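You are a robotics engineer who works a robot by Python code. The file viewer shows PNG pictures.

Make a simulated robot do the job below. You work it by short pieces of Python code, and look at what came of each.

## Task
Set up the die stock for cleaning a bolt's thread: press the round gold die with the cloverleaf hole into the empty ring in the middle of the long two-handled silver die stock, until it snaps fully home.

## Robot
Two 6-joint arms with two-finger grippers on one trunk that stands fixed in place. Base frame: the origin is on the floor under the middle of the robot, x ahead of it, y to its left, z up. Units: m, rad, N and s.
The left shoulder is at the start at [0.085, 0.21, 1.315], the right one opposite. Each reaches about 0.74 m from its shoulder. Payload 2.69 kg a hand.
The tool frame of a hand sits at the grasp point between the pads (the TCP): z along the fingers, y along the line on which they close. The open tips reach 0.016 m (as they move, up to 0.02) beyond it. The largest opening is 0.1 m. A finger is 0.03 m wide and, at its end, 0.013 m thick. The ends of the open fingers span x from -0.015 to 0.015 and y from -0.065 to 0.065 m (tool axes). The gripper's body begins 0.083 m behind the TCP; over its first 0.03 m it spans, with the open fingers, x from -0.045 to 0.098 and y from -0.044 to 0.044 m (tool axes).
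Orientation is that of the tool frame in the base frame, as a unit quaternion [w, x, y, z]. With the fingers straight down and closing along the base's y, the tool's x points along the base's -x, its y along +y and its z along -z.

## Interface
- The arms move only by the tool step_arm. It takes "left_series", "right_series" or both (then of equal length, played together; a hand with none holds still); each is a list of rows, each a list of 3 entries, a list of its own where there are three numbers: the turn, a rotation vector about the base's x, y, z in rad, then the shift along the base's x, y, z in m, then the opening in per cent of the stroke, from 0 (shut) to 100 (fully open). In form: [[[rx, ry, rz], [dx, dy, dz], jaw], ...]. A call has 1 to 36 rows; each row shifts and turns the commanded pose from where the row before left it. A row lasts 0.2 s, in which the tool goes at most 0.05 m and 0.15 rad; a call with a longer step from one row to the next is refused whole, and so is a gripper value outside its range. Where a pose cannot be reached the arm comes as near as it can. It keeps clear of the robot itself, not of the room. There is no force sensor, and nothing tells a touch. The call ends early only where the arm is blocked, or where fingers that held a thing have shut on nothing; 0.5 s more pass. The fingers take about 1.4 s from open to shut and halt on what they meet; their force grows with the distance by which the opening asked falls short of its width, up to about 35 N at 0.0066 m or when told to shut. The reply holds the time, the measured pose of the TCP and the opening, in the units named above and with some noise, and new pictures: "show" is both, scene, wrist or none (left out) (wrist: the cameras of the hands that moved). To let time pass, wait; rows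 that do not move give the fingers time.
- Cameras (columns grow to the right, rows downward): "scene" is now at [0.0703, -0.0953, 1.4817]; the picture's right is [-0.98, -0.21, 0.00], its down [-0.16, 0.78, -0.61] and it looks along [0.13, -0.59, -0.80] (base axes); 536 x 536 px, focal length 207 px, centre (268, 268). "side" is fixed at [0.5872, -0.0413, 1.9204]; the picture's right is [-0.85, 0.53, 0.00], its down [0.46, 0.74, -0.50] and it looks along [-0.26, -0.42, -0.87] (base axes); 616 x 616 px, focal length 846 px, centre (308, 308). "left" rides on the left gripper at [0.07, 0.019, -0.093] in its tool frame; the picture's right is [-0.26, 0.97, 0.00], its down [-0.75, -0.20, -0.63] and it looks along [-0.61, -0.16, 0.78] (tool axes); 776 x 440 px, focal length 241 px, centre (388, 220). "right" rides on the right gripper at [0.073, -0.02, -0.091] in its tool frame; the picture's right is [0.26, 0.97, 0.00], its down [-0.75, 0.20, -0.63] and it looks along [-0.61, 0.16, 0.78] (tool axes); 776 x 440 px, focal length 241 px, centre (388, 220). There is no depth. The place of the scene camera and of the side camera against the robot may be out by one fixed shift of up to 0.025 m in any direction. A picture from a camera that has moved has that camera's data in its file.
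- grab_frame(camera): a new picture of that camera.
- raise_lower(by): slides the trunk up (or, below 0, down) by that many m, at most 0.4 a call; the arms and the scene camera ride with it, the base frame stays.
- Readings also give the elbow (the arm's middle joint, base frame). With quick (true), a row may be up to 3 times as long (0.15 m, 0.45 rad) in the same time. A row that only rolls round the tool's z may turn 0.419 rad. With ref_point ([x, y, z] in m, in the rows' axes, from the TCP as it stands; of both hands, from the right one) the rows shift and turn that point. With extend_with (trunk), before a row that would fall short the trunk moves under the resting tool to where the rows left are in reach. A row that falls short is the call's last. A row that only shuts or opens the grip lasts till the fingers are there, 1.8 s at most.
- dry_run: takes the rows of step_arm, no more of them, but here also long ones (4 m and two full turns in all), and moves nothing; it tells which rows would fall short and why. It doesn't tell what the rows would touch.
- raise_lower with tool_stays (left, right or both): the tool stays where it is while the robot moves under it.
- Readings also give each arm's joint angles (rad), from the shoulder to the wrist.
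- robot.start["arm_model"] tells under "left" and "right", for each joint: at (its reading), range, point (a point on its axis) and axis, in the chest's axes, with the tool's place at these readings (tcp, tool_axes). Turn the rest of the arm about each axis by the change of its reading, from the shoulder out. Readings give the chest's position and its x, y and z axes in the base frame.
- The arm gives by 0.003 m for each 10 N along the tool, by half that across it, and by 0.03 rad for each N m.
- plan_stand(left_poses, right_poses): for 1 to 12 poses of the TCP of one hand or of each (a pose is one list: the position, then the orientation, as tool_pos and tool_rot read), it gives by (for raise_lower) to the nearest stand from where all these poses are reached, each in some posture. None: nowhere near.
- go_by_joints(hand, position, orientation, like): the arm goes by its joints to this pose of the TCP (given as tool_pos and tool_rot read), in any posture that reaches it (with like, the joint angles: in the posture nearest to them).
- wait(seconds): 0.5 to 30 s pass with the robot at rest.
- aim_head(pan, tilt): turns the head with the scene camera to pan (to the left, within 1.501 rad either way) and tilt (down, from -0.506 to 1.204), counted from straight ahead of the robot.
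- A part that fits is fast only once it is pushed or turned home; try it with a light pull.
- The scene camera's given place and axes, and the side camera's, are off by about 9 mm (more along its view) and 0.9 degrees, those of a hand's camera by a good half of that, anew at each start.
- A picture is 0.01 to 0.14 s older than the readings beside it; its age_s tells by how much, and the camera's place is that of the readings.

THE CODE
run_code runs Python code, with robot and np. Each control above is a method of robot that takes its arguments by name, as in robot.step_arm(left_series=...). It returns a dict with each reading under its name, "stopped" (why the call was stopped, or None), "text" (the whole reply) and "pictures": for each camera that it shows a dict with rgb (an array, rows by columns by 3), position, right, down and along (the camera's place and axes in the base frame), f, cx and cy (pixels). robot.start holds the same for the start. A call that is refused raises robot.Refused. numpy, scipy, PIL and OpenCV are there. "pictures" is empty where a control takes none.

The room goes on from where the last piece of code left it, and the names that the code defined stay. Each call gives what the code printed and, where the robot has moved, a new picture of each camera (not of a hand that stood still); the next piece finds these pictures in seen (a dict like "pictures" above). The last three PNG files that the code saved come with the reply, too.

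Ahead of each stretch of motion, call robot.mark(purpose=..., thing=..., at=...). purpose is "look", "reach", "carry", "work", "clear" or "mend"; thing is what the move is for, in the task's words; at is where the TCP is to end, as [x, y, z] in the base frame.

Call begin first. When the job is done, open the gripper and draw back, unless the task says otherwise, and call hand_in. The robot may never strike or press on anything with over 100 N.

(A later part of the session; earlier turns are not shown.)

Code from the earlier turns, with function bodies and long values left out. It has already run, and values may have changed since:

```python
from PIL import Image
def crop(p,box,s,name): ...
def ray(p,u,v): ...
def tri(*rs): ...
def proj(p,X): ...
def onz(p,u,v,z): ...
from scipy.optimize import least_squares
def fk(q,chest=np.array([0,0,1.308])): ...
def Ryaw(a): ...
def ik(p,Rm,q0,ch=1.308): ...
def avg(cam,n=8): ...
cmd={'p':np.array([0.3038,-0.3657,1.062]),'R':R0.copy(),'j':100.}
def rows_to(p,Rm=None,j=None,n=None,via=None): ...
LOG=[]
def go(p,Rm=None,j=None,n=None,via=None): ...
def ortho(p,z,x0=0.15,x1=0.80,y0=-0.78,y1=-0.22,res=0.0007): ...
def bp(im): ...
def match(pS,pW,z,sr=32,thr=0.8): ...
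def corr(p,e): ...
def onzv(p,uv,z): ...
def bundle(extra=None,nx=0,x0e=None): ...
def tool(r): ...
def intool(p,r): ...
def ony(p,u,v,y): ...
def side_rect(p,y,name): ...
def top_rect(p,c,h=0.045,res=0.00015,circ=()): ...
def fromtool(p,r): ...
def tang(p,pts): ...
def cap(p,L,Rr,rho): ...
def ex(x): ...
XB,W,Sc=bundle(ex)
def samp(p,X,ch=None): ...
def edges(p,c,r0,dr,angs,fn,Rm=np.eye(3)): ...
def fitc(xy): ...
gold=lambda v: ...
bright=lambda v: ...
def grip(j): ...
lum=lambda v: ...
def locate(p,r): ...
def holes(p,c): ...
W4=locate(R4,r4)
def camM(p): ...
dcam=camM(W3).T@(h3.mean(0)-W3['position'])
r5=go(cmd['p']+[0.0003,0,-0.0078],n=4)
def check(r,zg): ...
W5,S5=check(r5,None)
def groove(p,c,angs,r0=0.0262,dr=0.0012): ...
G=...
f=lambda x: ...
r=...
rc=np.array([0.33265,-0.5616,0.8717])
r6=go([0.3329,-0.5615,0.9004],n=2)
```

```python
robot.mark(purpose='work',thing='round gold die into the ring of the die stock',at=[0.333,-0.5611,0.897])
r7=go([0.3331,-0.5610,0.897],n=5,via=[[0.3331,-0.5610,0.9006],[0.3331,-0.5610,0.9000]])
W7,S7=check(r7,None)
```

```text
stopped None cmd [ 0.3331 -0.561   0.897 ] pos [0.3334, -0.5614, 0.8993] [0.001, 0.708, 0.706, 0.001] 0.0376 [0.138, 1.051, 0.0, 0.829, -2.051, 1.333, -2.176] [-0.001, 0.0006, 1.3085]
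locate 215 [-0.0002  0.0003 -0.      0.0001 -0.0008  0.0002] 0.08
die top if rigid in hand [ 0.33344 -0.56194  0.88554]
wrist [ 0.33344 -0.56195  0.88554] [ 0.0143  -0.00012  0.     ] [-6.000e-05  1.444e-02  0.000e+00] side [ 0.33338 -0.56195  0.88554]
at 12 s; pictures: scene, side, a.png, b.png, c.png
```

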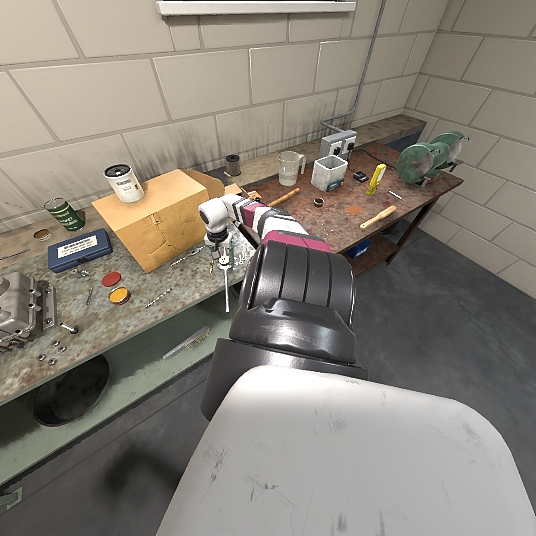

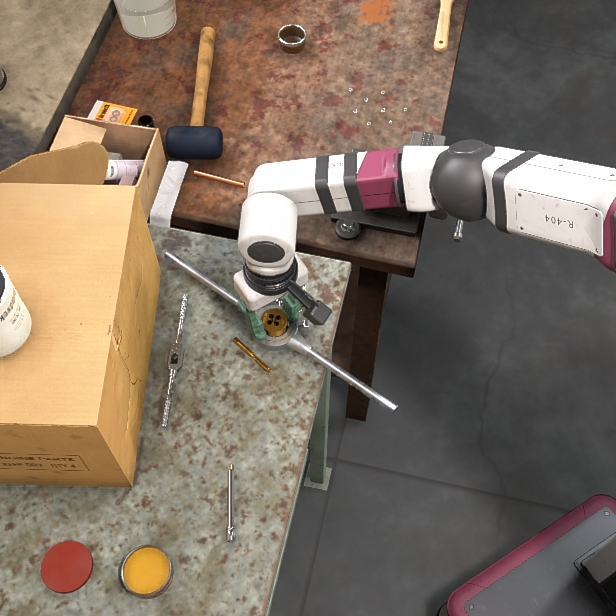

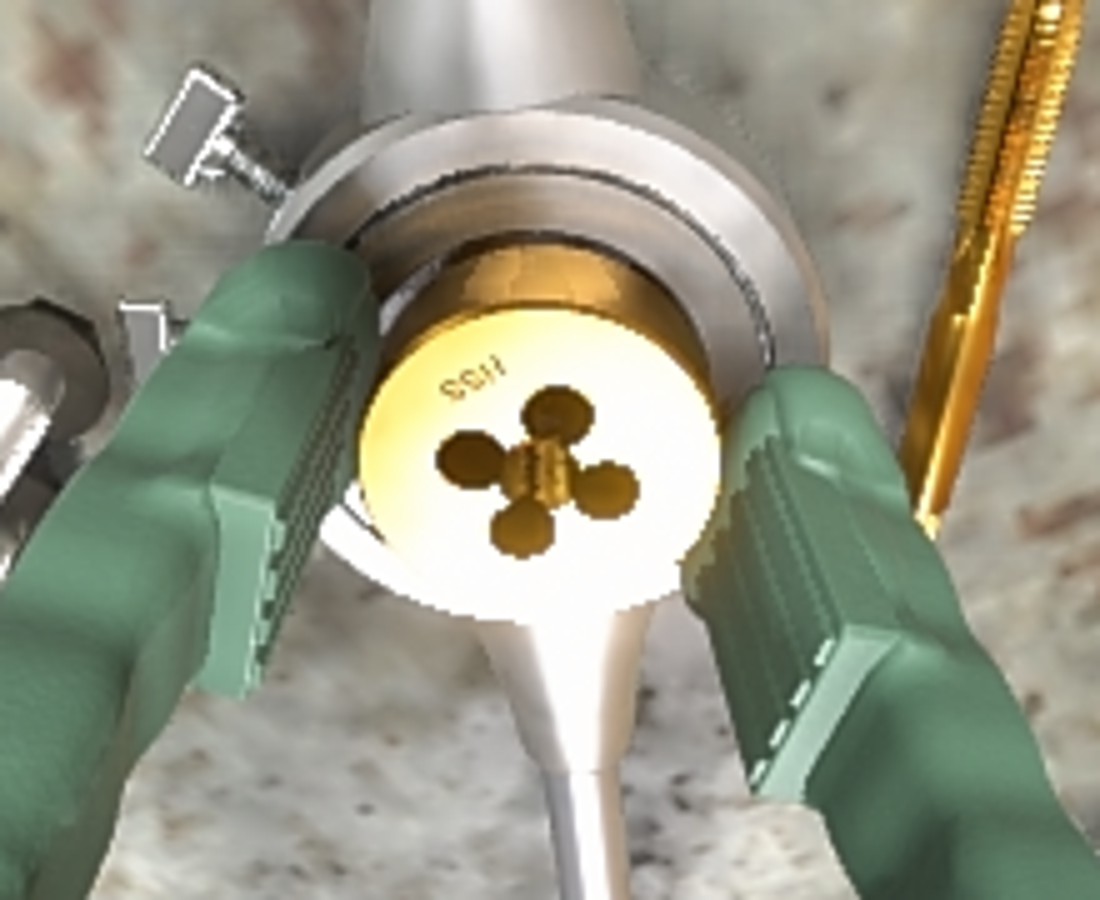

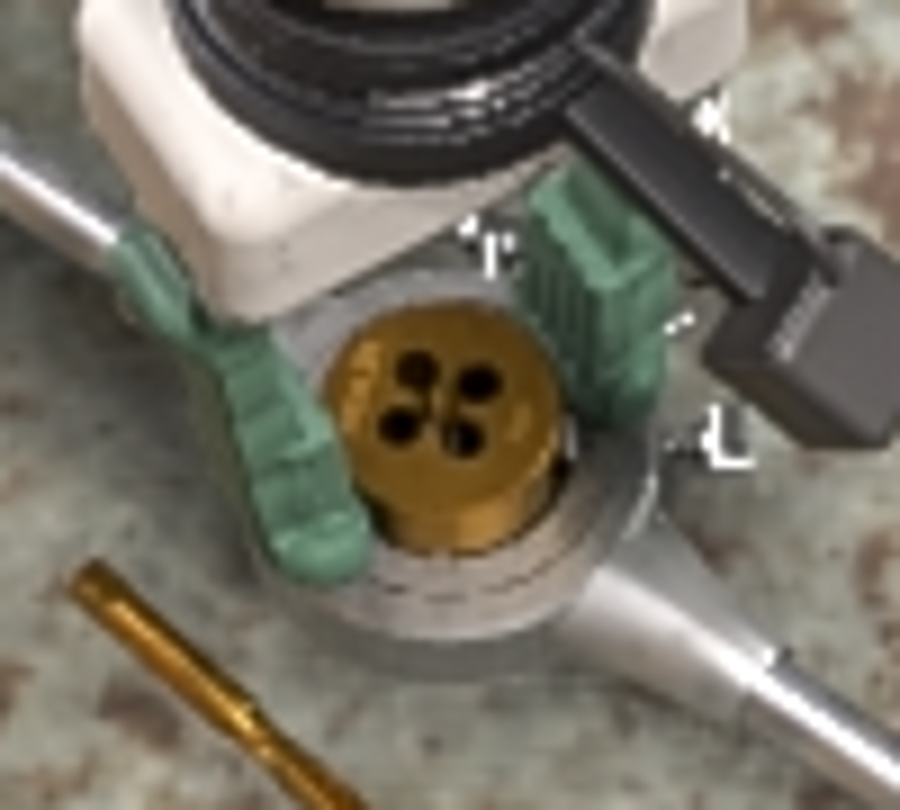

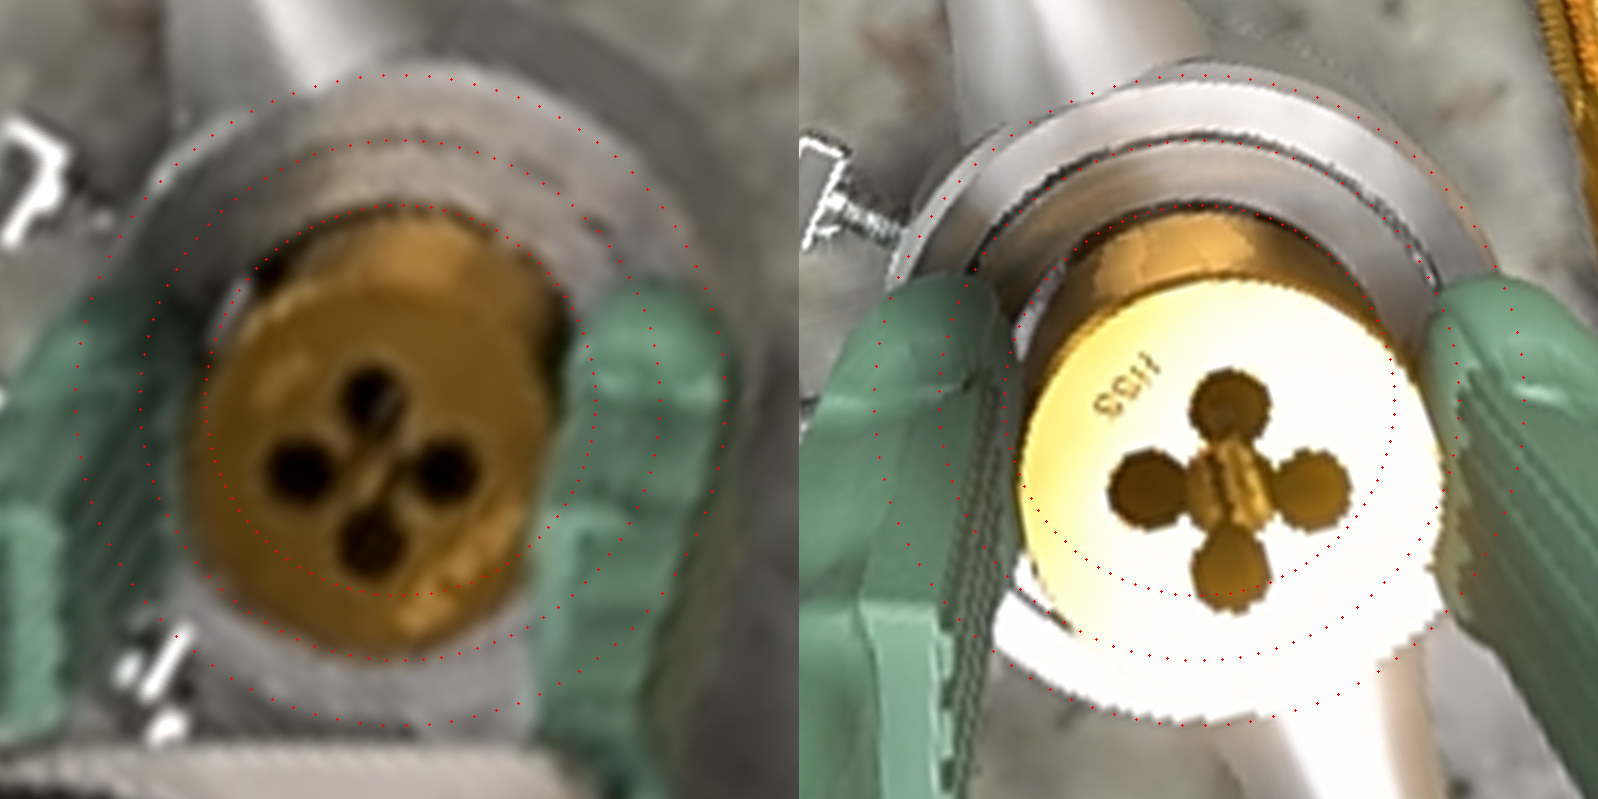

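```python
robot.mark(purpose='mend',thing='round gold die into the ring of the die stock',at=[0.3326,-0.561,0.897])
r8=go([0.3318,-0.5601,0.8975],n=4)
W8,S8=check(r8,None)
```

```text
stopped None cmd [ 0.3318 -0.5601  0.8975] pos [0.3327, -0.5615, 0.8984] [-0.001, 0.708, 0.707, 0.0] 0.0376 [0.133, 1.051, 0.0, 0.838, -2.049, 1.335, -2.171] [-0.0002, -0.0011, 1.3085]
locate 213 [-0.0003 -0.0004  0.0005  0.0001 -0.0018  0.0013] 0.08
die top if rigid in hand [ 0.33239 -0.56179  0.88369]
wrist [ 0.33239 -0.56178  0.88369] [ 1.43e-02 -8.00e-05  0.00e+00] [-1.000e-05  1.439e-02  0.000e+00] side [ 0.33209 -0.56181  0.88369]
at 13 s; pictures: scene, side, a.png, b.png, c.png
```

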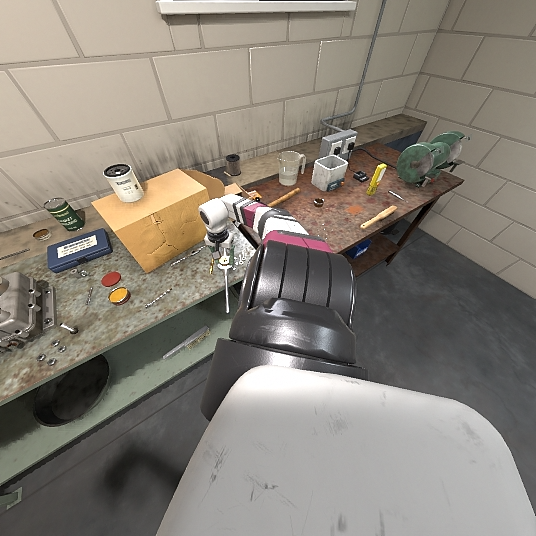

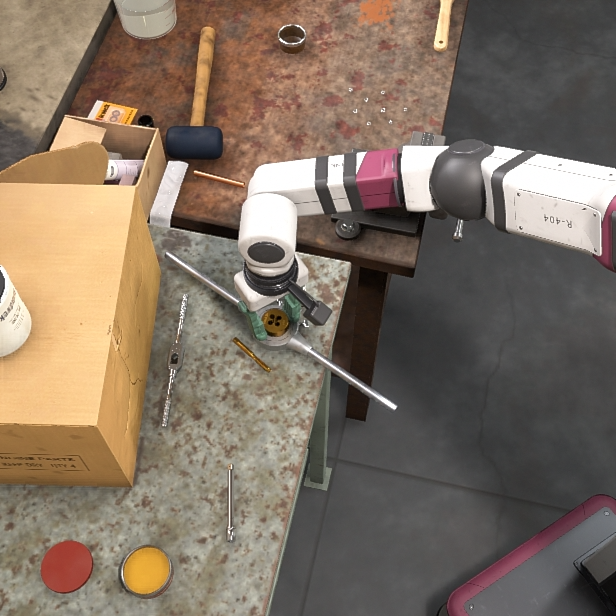

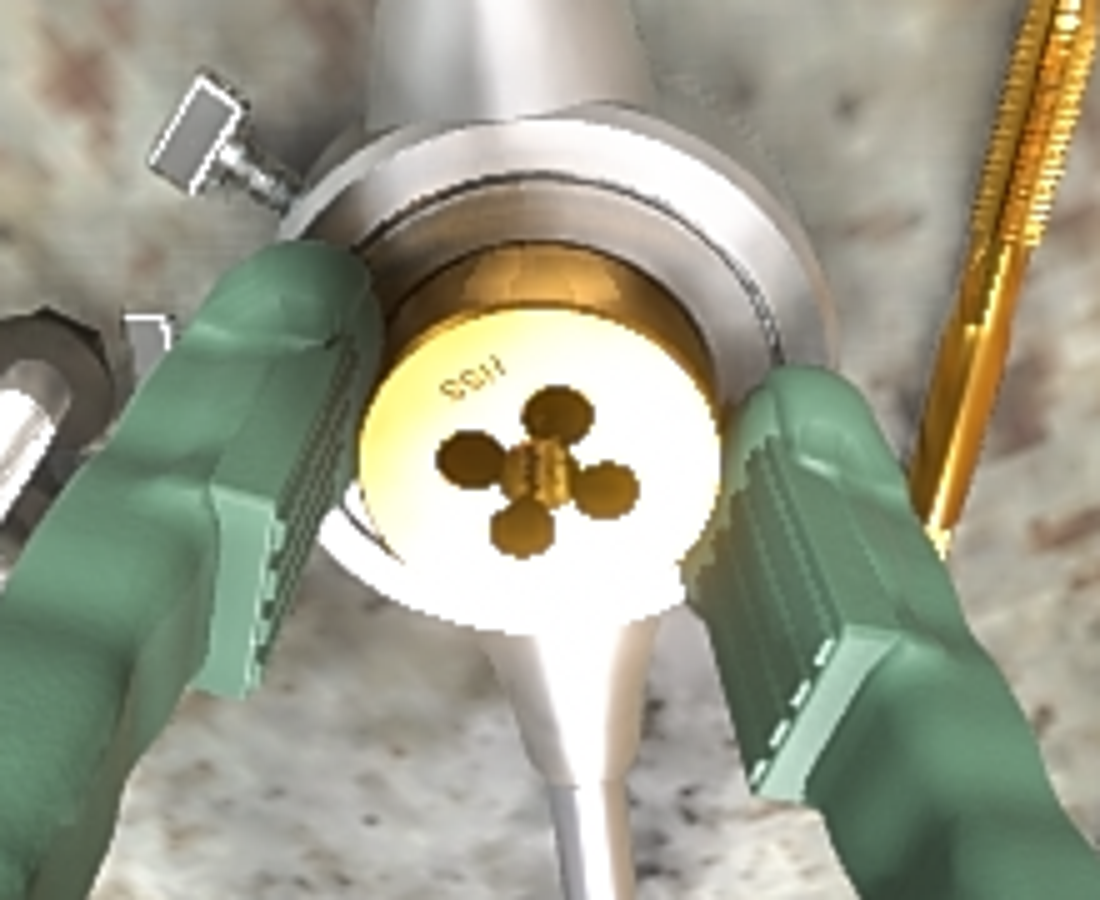

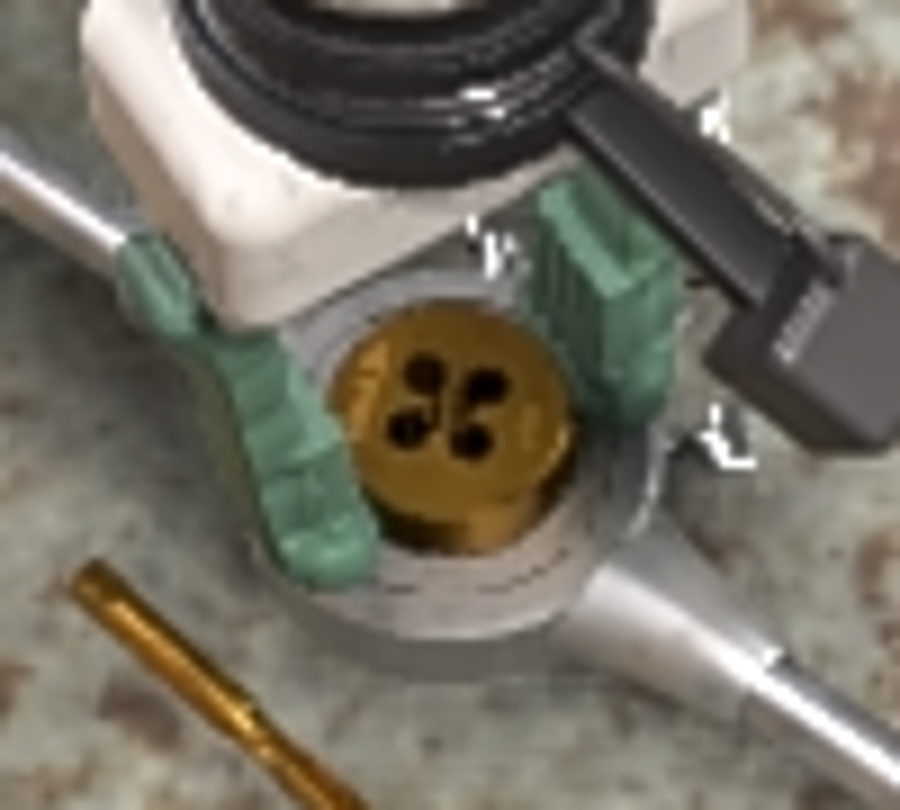

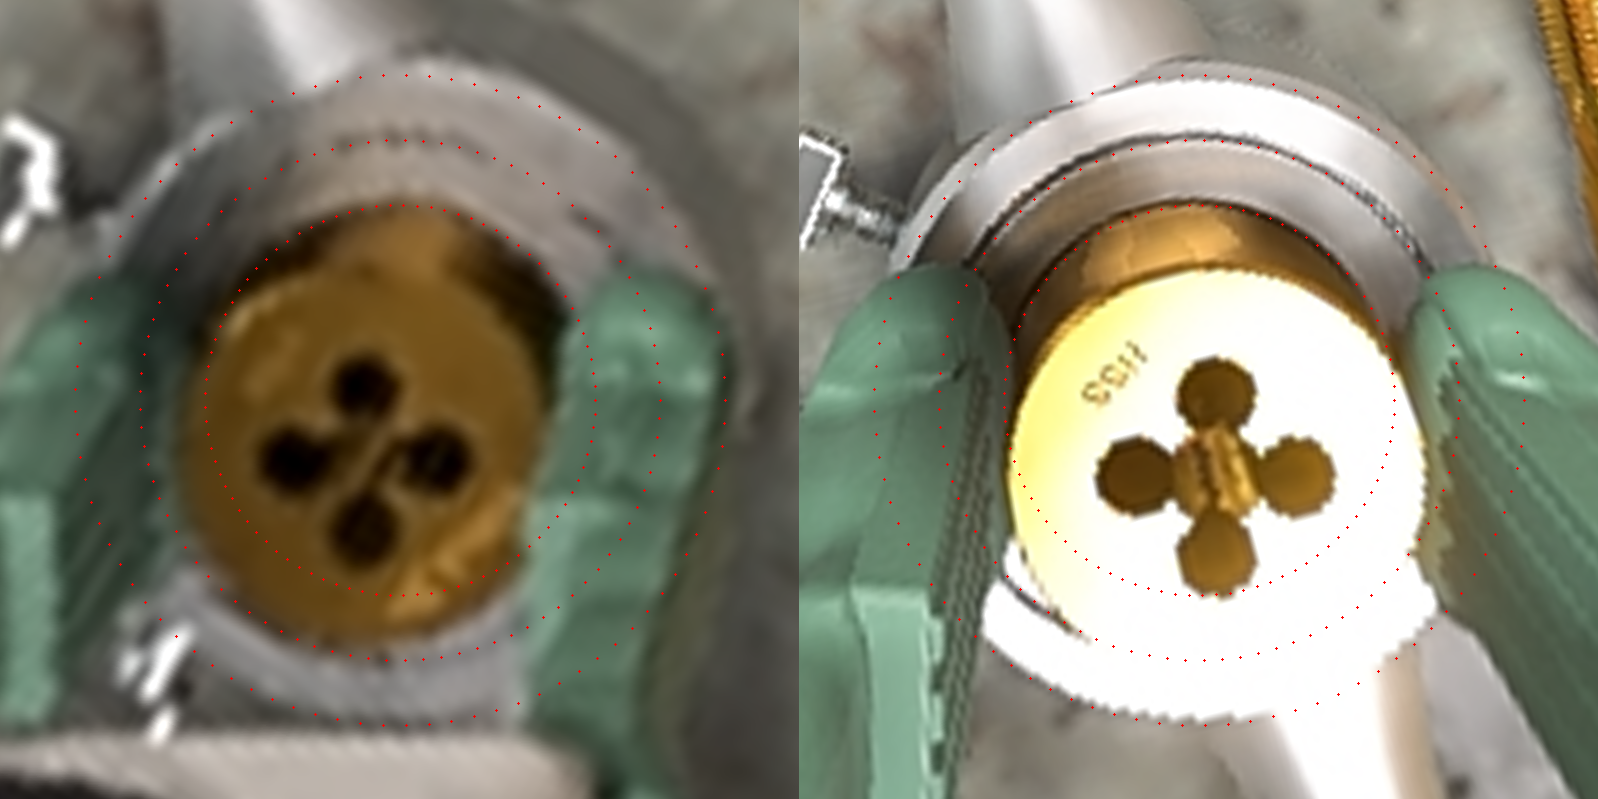

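```python
robot.mark(purpose='work',thing='round gold die into the ring of the die stock',at=[0.332,-0.5606,0.8935])
r9=go([0.332,-0.5606,0.8935],n=3)
W9,S9=check(r9,None)
```

```text
stopped None cmd [ 0.332  -0.5606  0.8935] pos [0.3327, -0.5616, 0.898] [0.001, 0.707, 0.707, -0.001] 0.0376 [0.134, 1.049, 0.0, 0.831, -2.054, 1.33, -2.176] [0.0005, 0.0009, 1.3079]
locate 214 [-0.0002 -0.0003  0.0003  0.0005 -0.0011  0.0012] 0.07
die top if rigid in hand [ 0.33235 -0.56182  0.88347]
wrist [ 0.33234 -0.56181  0.88347] [ 0.0143 -0.0001  0.    ] [-2.000e-05  1.441e-02  0.000e+00] side [ 0.33221 -0.56175  0.88347]
at 14 s; pictures: scene, side, a.png, b.png, c.png
```

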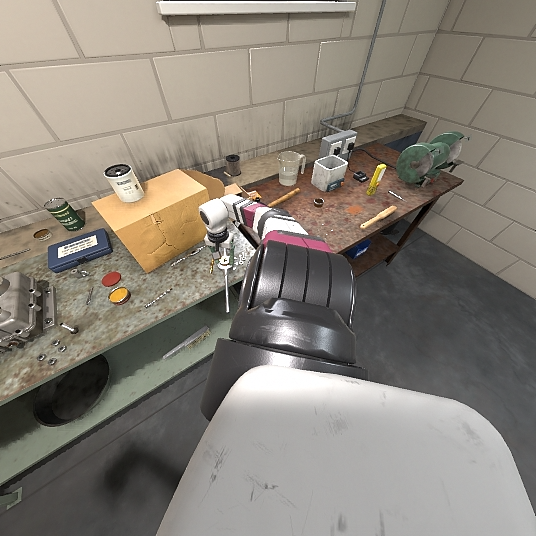

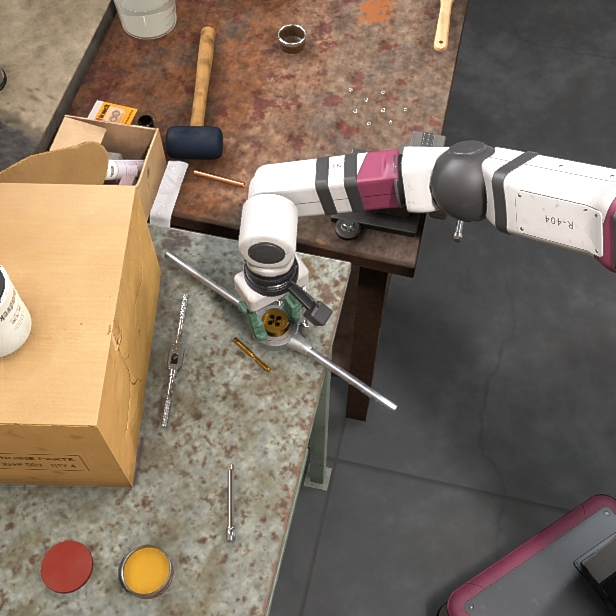

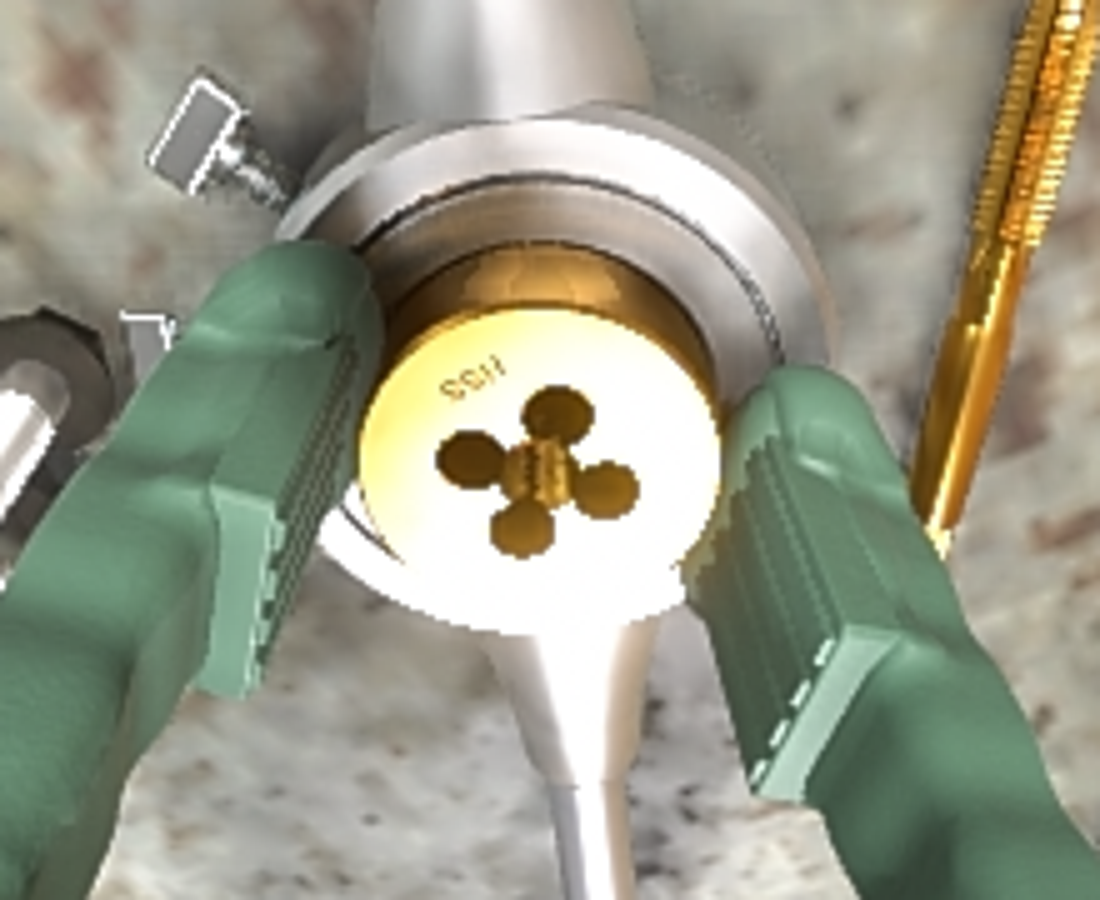

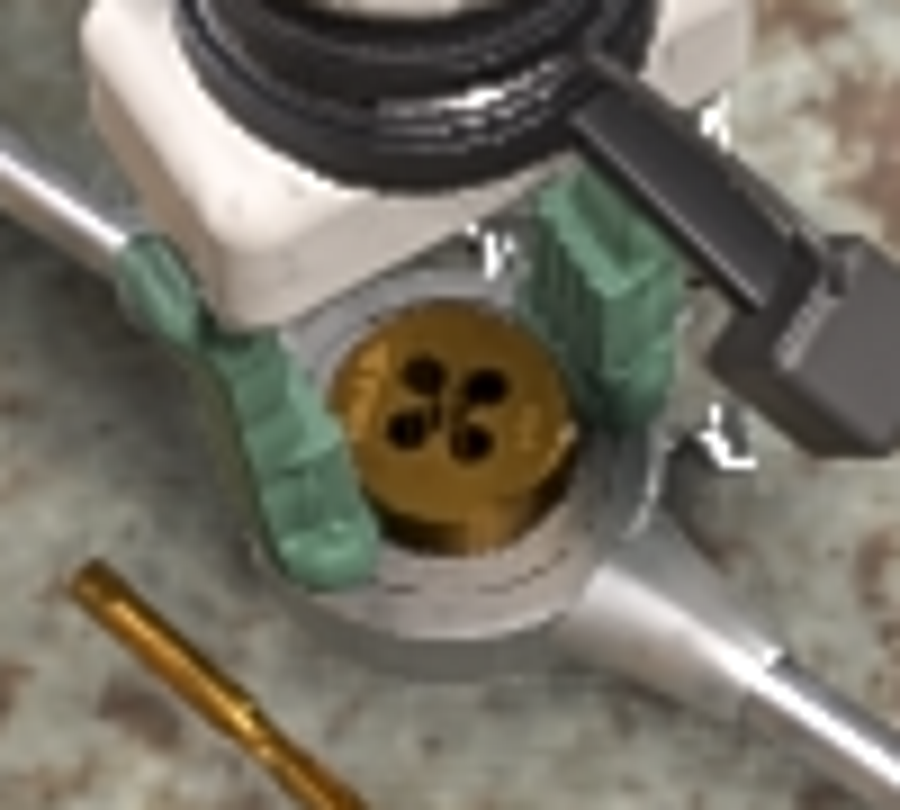

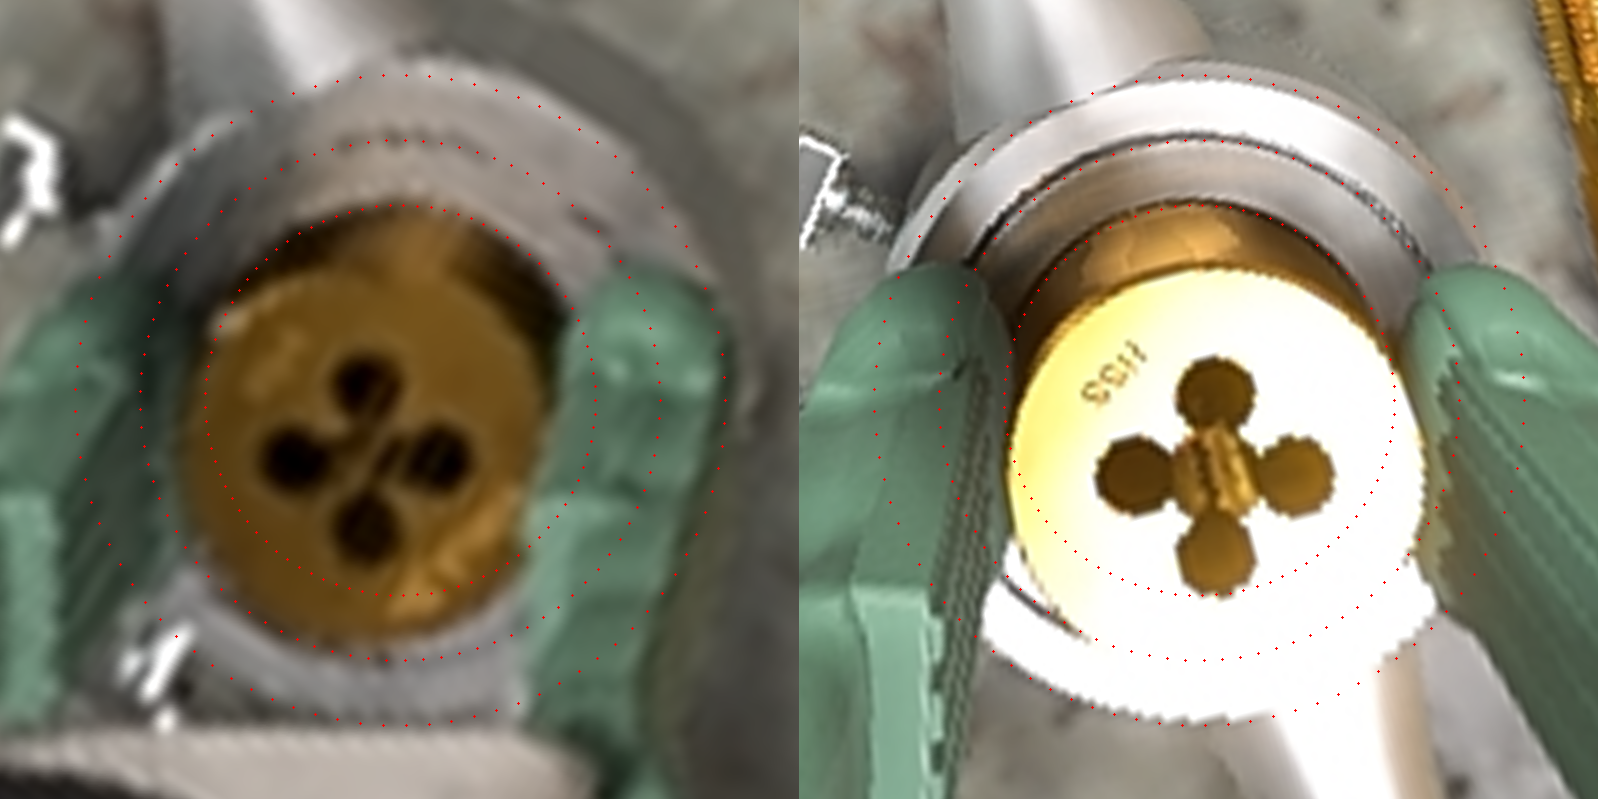

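```python
robot.mark(purpose='clear',thing='round gold die',at=[0.3322,-0.5612,0.915])
rows=[[[0,0,0],[0.0002,-0.0006,0.0045],30],[[0,0,0],[0,0,0],44],[[0,0,0],[0,0,0.004],44],[[0,0,0],[0,0,0.009],44],[[0,0,0],[0,0,0.004],44]]
r10=robot.step_arm(right_series=rows);cmd['p']=cmd['p']+np.sum([x[1] for x in rows],0);cmd['j']=44
print(r10['stopped'],cmd['p'],r10['right_tool_pos'],r10['right_opening'])
W10,S10=check(r10,0.878)
```

```text
None [ 0.3322 -0.5612  0.915 ] [0.3331, -0.5625, 0.9149] 0.0441
locate 221 [-0.     -0.0001 -0.0001  0.0013 -0.0008  0.0003] 0.09
die top if rigid in hand [ 0.33287 -0.5624   0.90073]
wrist [ 0.33242 -0.56056  0.878  ] [ 0.01264 -0.00203  0.     ] [-0.00178  0.01784  0.     ] side [ 0.33332 -0.56089  0.878  ]
at 16 s; pictures: scene, right, side, a.png, b.png, c.png
```

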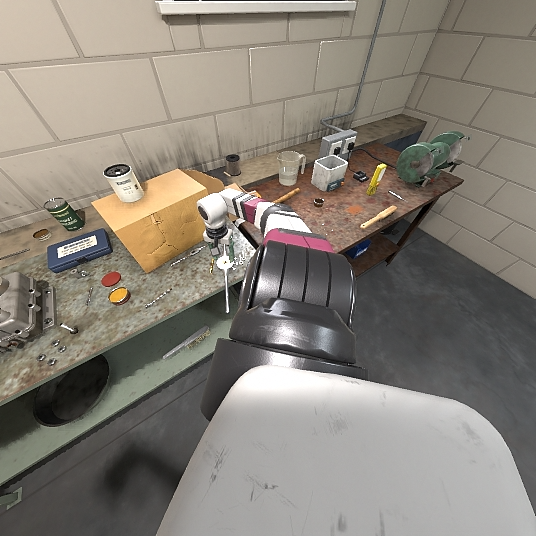

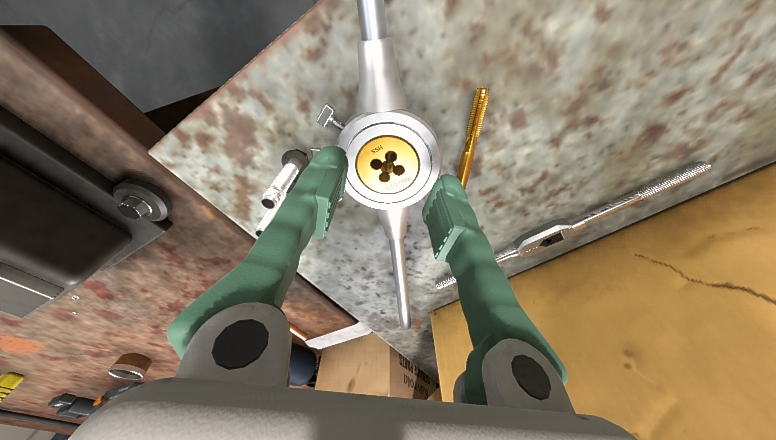

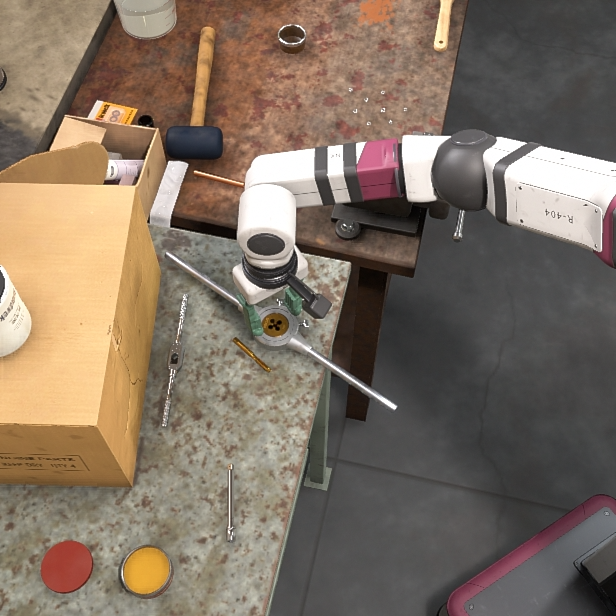

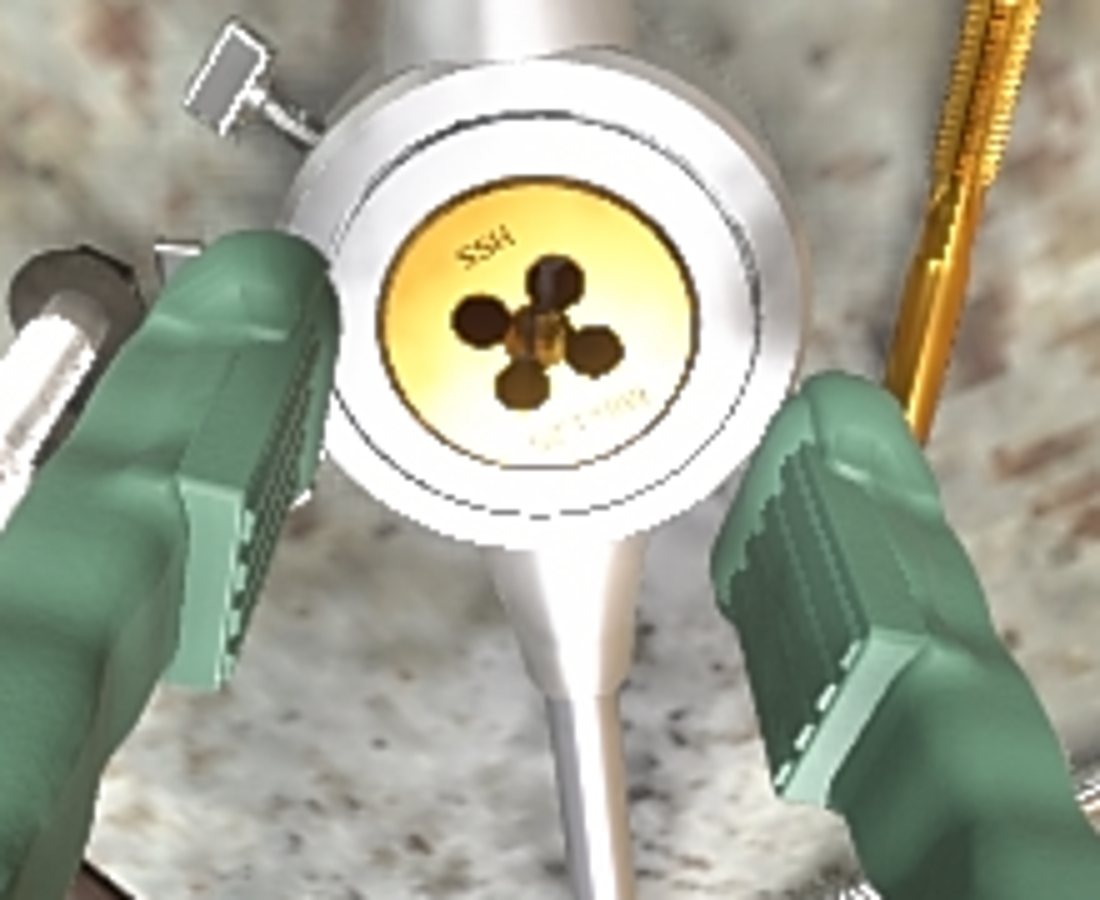

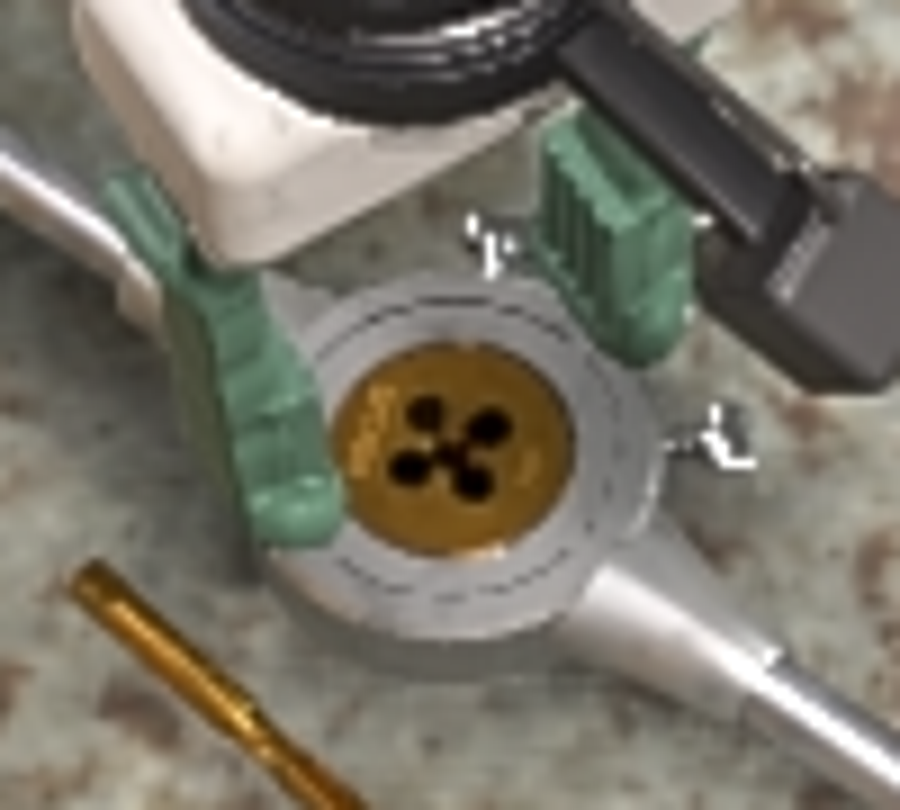

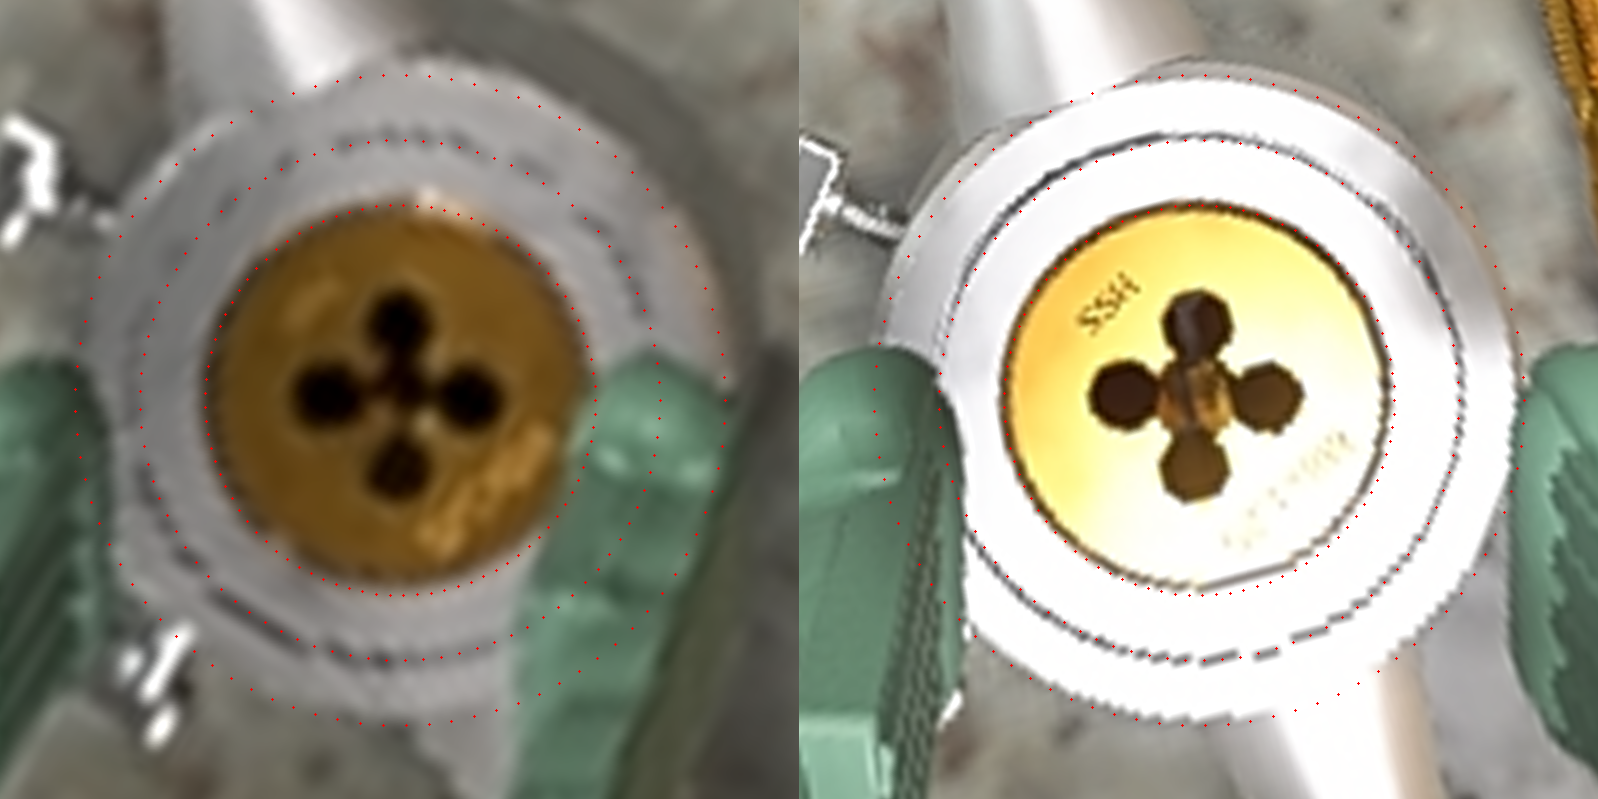

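```python
def diez(w,s):
    g=fitc(onzv(w,groove(w,[0.3322,-0.5613,rc[2]],range(0,360,1)),rc[2])[:,:2]);print('groove',g)
    c=[g[0][0],g[0][1],rc[2]]
    hw=holes(w,c);hs=holes(s,c);print('wrist',hw.mean(0).round(5),(hw[0]-hw[2]).round(5),(hw[1]-hw[3]).round(5),'side',hs.mean(0).round(5))
    print('tri',tri(ray(w,*proj(w,hw.mean(0))),ray(s,*proj(s,hs.mean(0)))))
    uv,_=edges(w,c,0.0194,0.0008,range(0,360,2),lambda v:v[...,2]);print('bore',fitc(onzv(w,uv,rc[2])[:,:2]))
diez(W10,S10)
rc0=np.array([0.33262,-0.5616,0.8717])
ims=[]
for z in (0.8565,0.858):
    ims.append(np.hstack([top_rect(p,[rc0[0],rc0[1],z],h=0.03,res=0.00012,circ=(0.0115,0.0194)) for p in (Sc,W[0],W[1])]))
Image.fromarray(np.vstack(ims)).save('a.png')
```

```text
groove (array([ 0.33241, -0.56139,  0.0263 ]), 0.119)
wrist [ 0.33229 -0.56124  0.8717 ] [ 0.01413 -0.00025  0.     ] [0.0003  0.01427 0.     ] side [ 0.33245 -0.56135  0.8717 ]
tri (array([ 0.3323, -0.5615,  0.8713]), [0.0, 0.0])
bore (array([ 0.33223, -0.56111,  0.01957]), 0.054)
at 16 s; pictures: a.png
```

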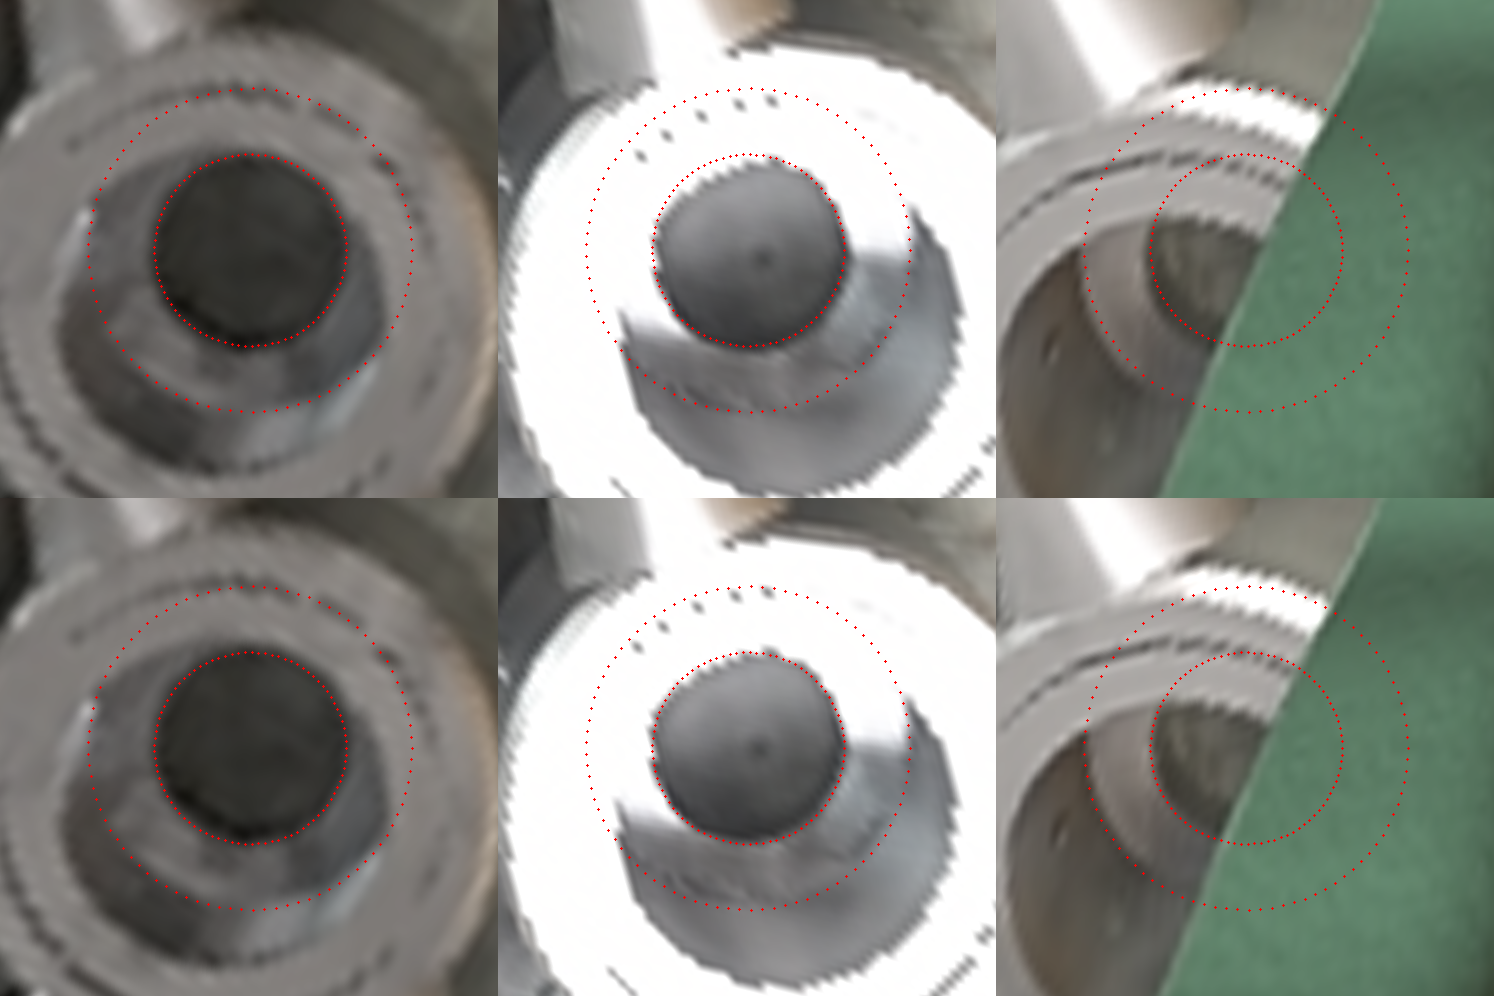

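```python
robot.mark(purpose='work',thing='round gold die, pressed home in the die stock',at=[0.3321,-0.561,0.896])
dz=[-0.001,-0.002,-0.003,-0.004,-0.004,-0.004,-0.004,-0.004,-0.003,-0.002,0,0]
rows=[[[0,0,0],[-0.00005 if i<4 else 0,0.0001 if i<4 else 0,z],0] for i,z in enumerate(dz)]
r11=robot.step_arm(right_series=rows);cmd['p']=cmd['p']+np.sum([x[1] for x in rows],0);cmd['j']=0
print(r11['text'],cmd['p'])
W11,S11=check(r11,0.8717)
```

```text
clock: 18.7
left_tool_pos: [0.5611, 0.2125, 0.9495]
left_tool_rot: [0.001, 0.0, 1.0, -0.002]
left_opening: 0.1001
left_joint angles: [0.874, 0.08, 0.0, 0.888, 0.157, -1.723, 0.194]
left_elbow: [0.3189, 0.1954, 1.1446]
right_tool_pos: [0.3319, -0.5616, 0.8946]
right_tool_rot: [0.005, 0.707, 0.707, -0.001]
right_opening: 0.0001
right_joint angles: [0.148, 1.035, 0.0, 0.801, -2.068, 1.314, -2.194]
right_elbow: [0.13, -0.4592, 1.1678]
right joints allow a turn about the tool's z of: [5.061, -0.698]
trunk travel left (down, up): [-0.866, 0.074]
chest position: [-0.0031, 0.0031, 1.3073]
chest axes: [[1.0, -0.0005, 0.0021], [0.0005, 1.0, -0.0026], [-0.0021, 0.0026, 1.0]]
head pan, tilt: [-1.363, 0.922] [ 0.332  -0.5608  0.884 ]
locate 195 [ 0.0001 -0.0006  0.0008  0.001  -0.0013  0.0007] 0.07
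die top if rigid in hand [ 0.33185 -0.56192  0.87953]
wrist [ 0.33293 -0.56173  0.8717 ] [1.356e-02 3.000e-05 0.000e+00] [0.00084 0.01542 0.     ] side [ 0.33262 -0.56193  0.8717 ]
at 19 s; pictures: scene, right, side, a.png, b.png, c.png
```

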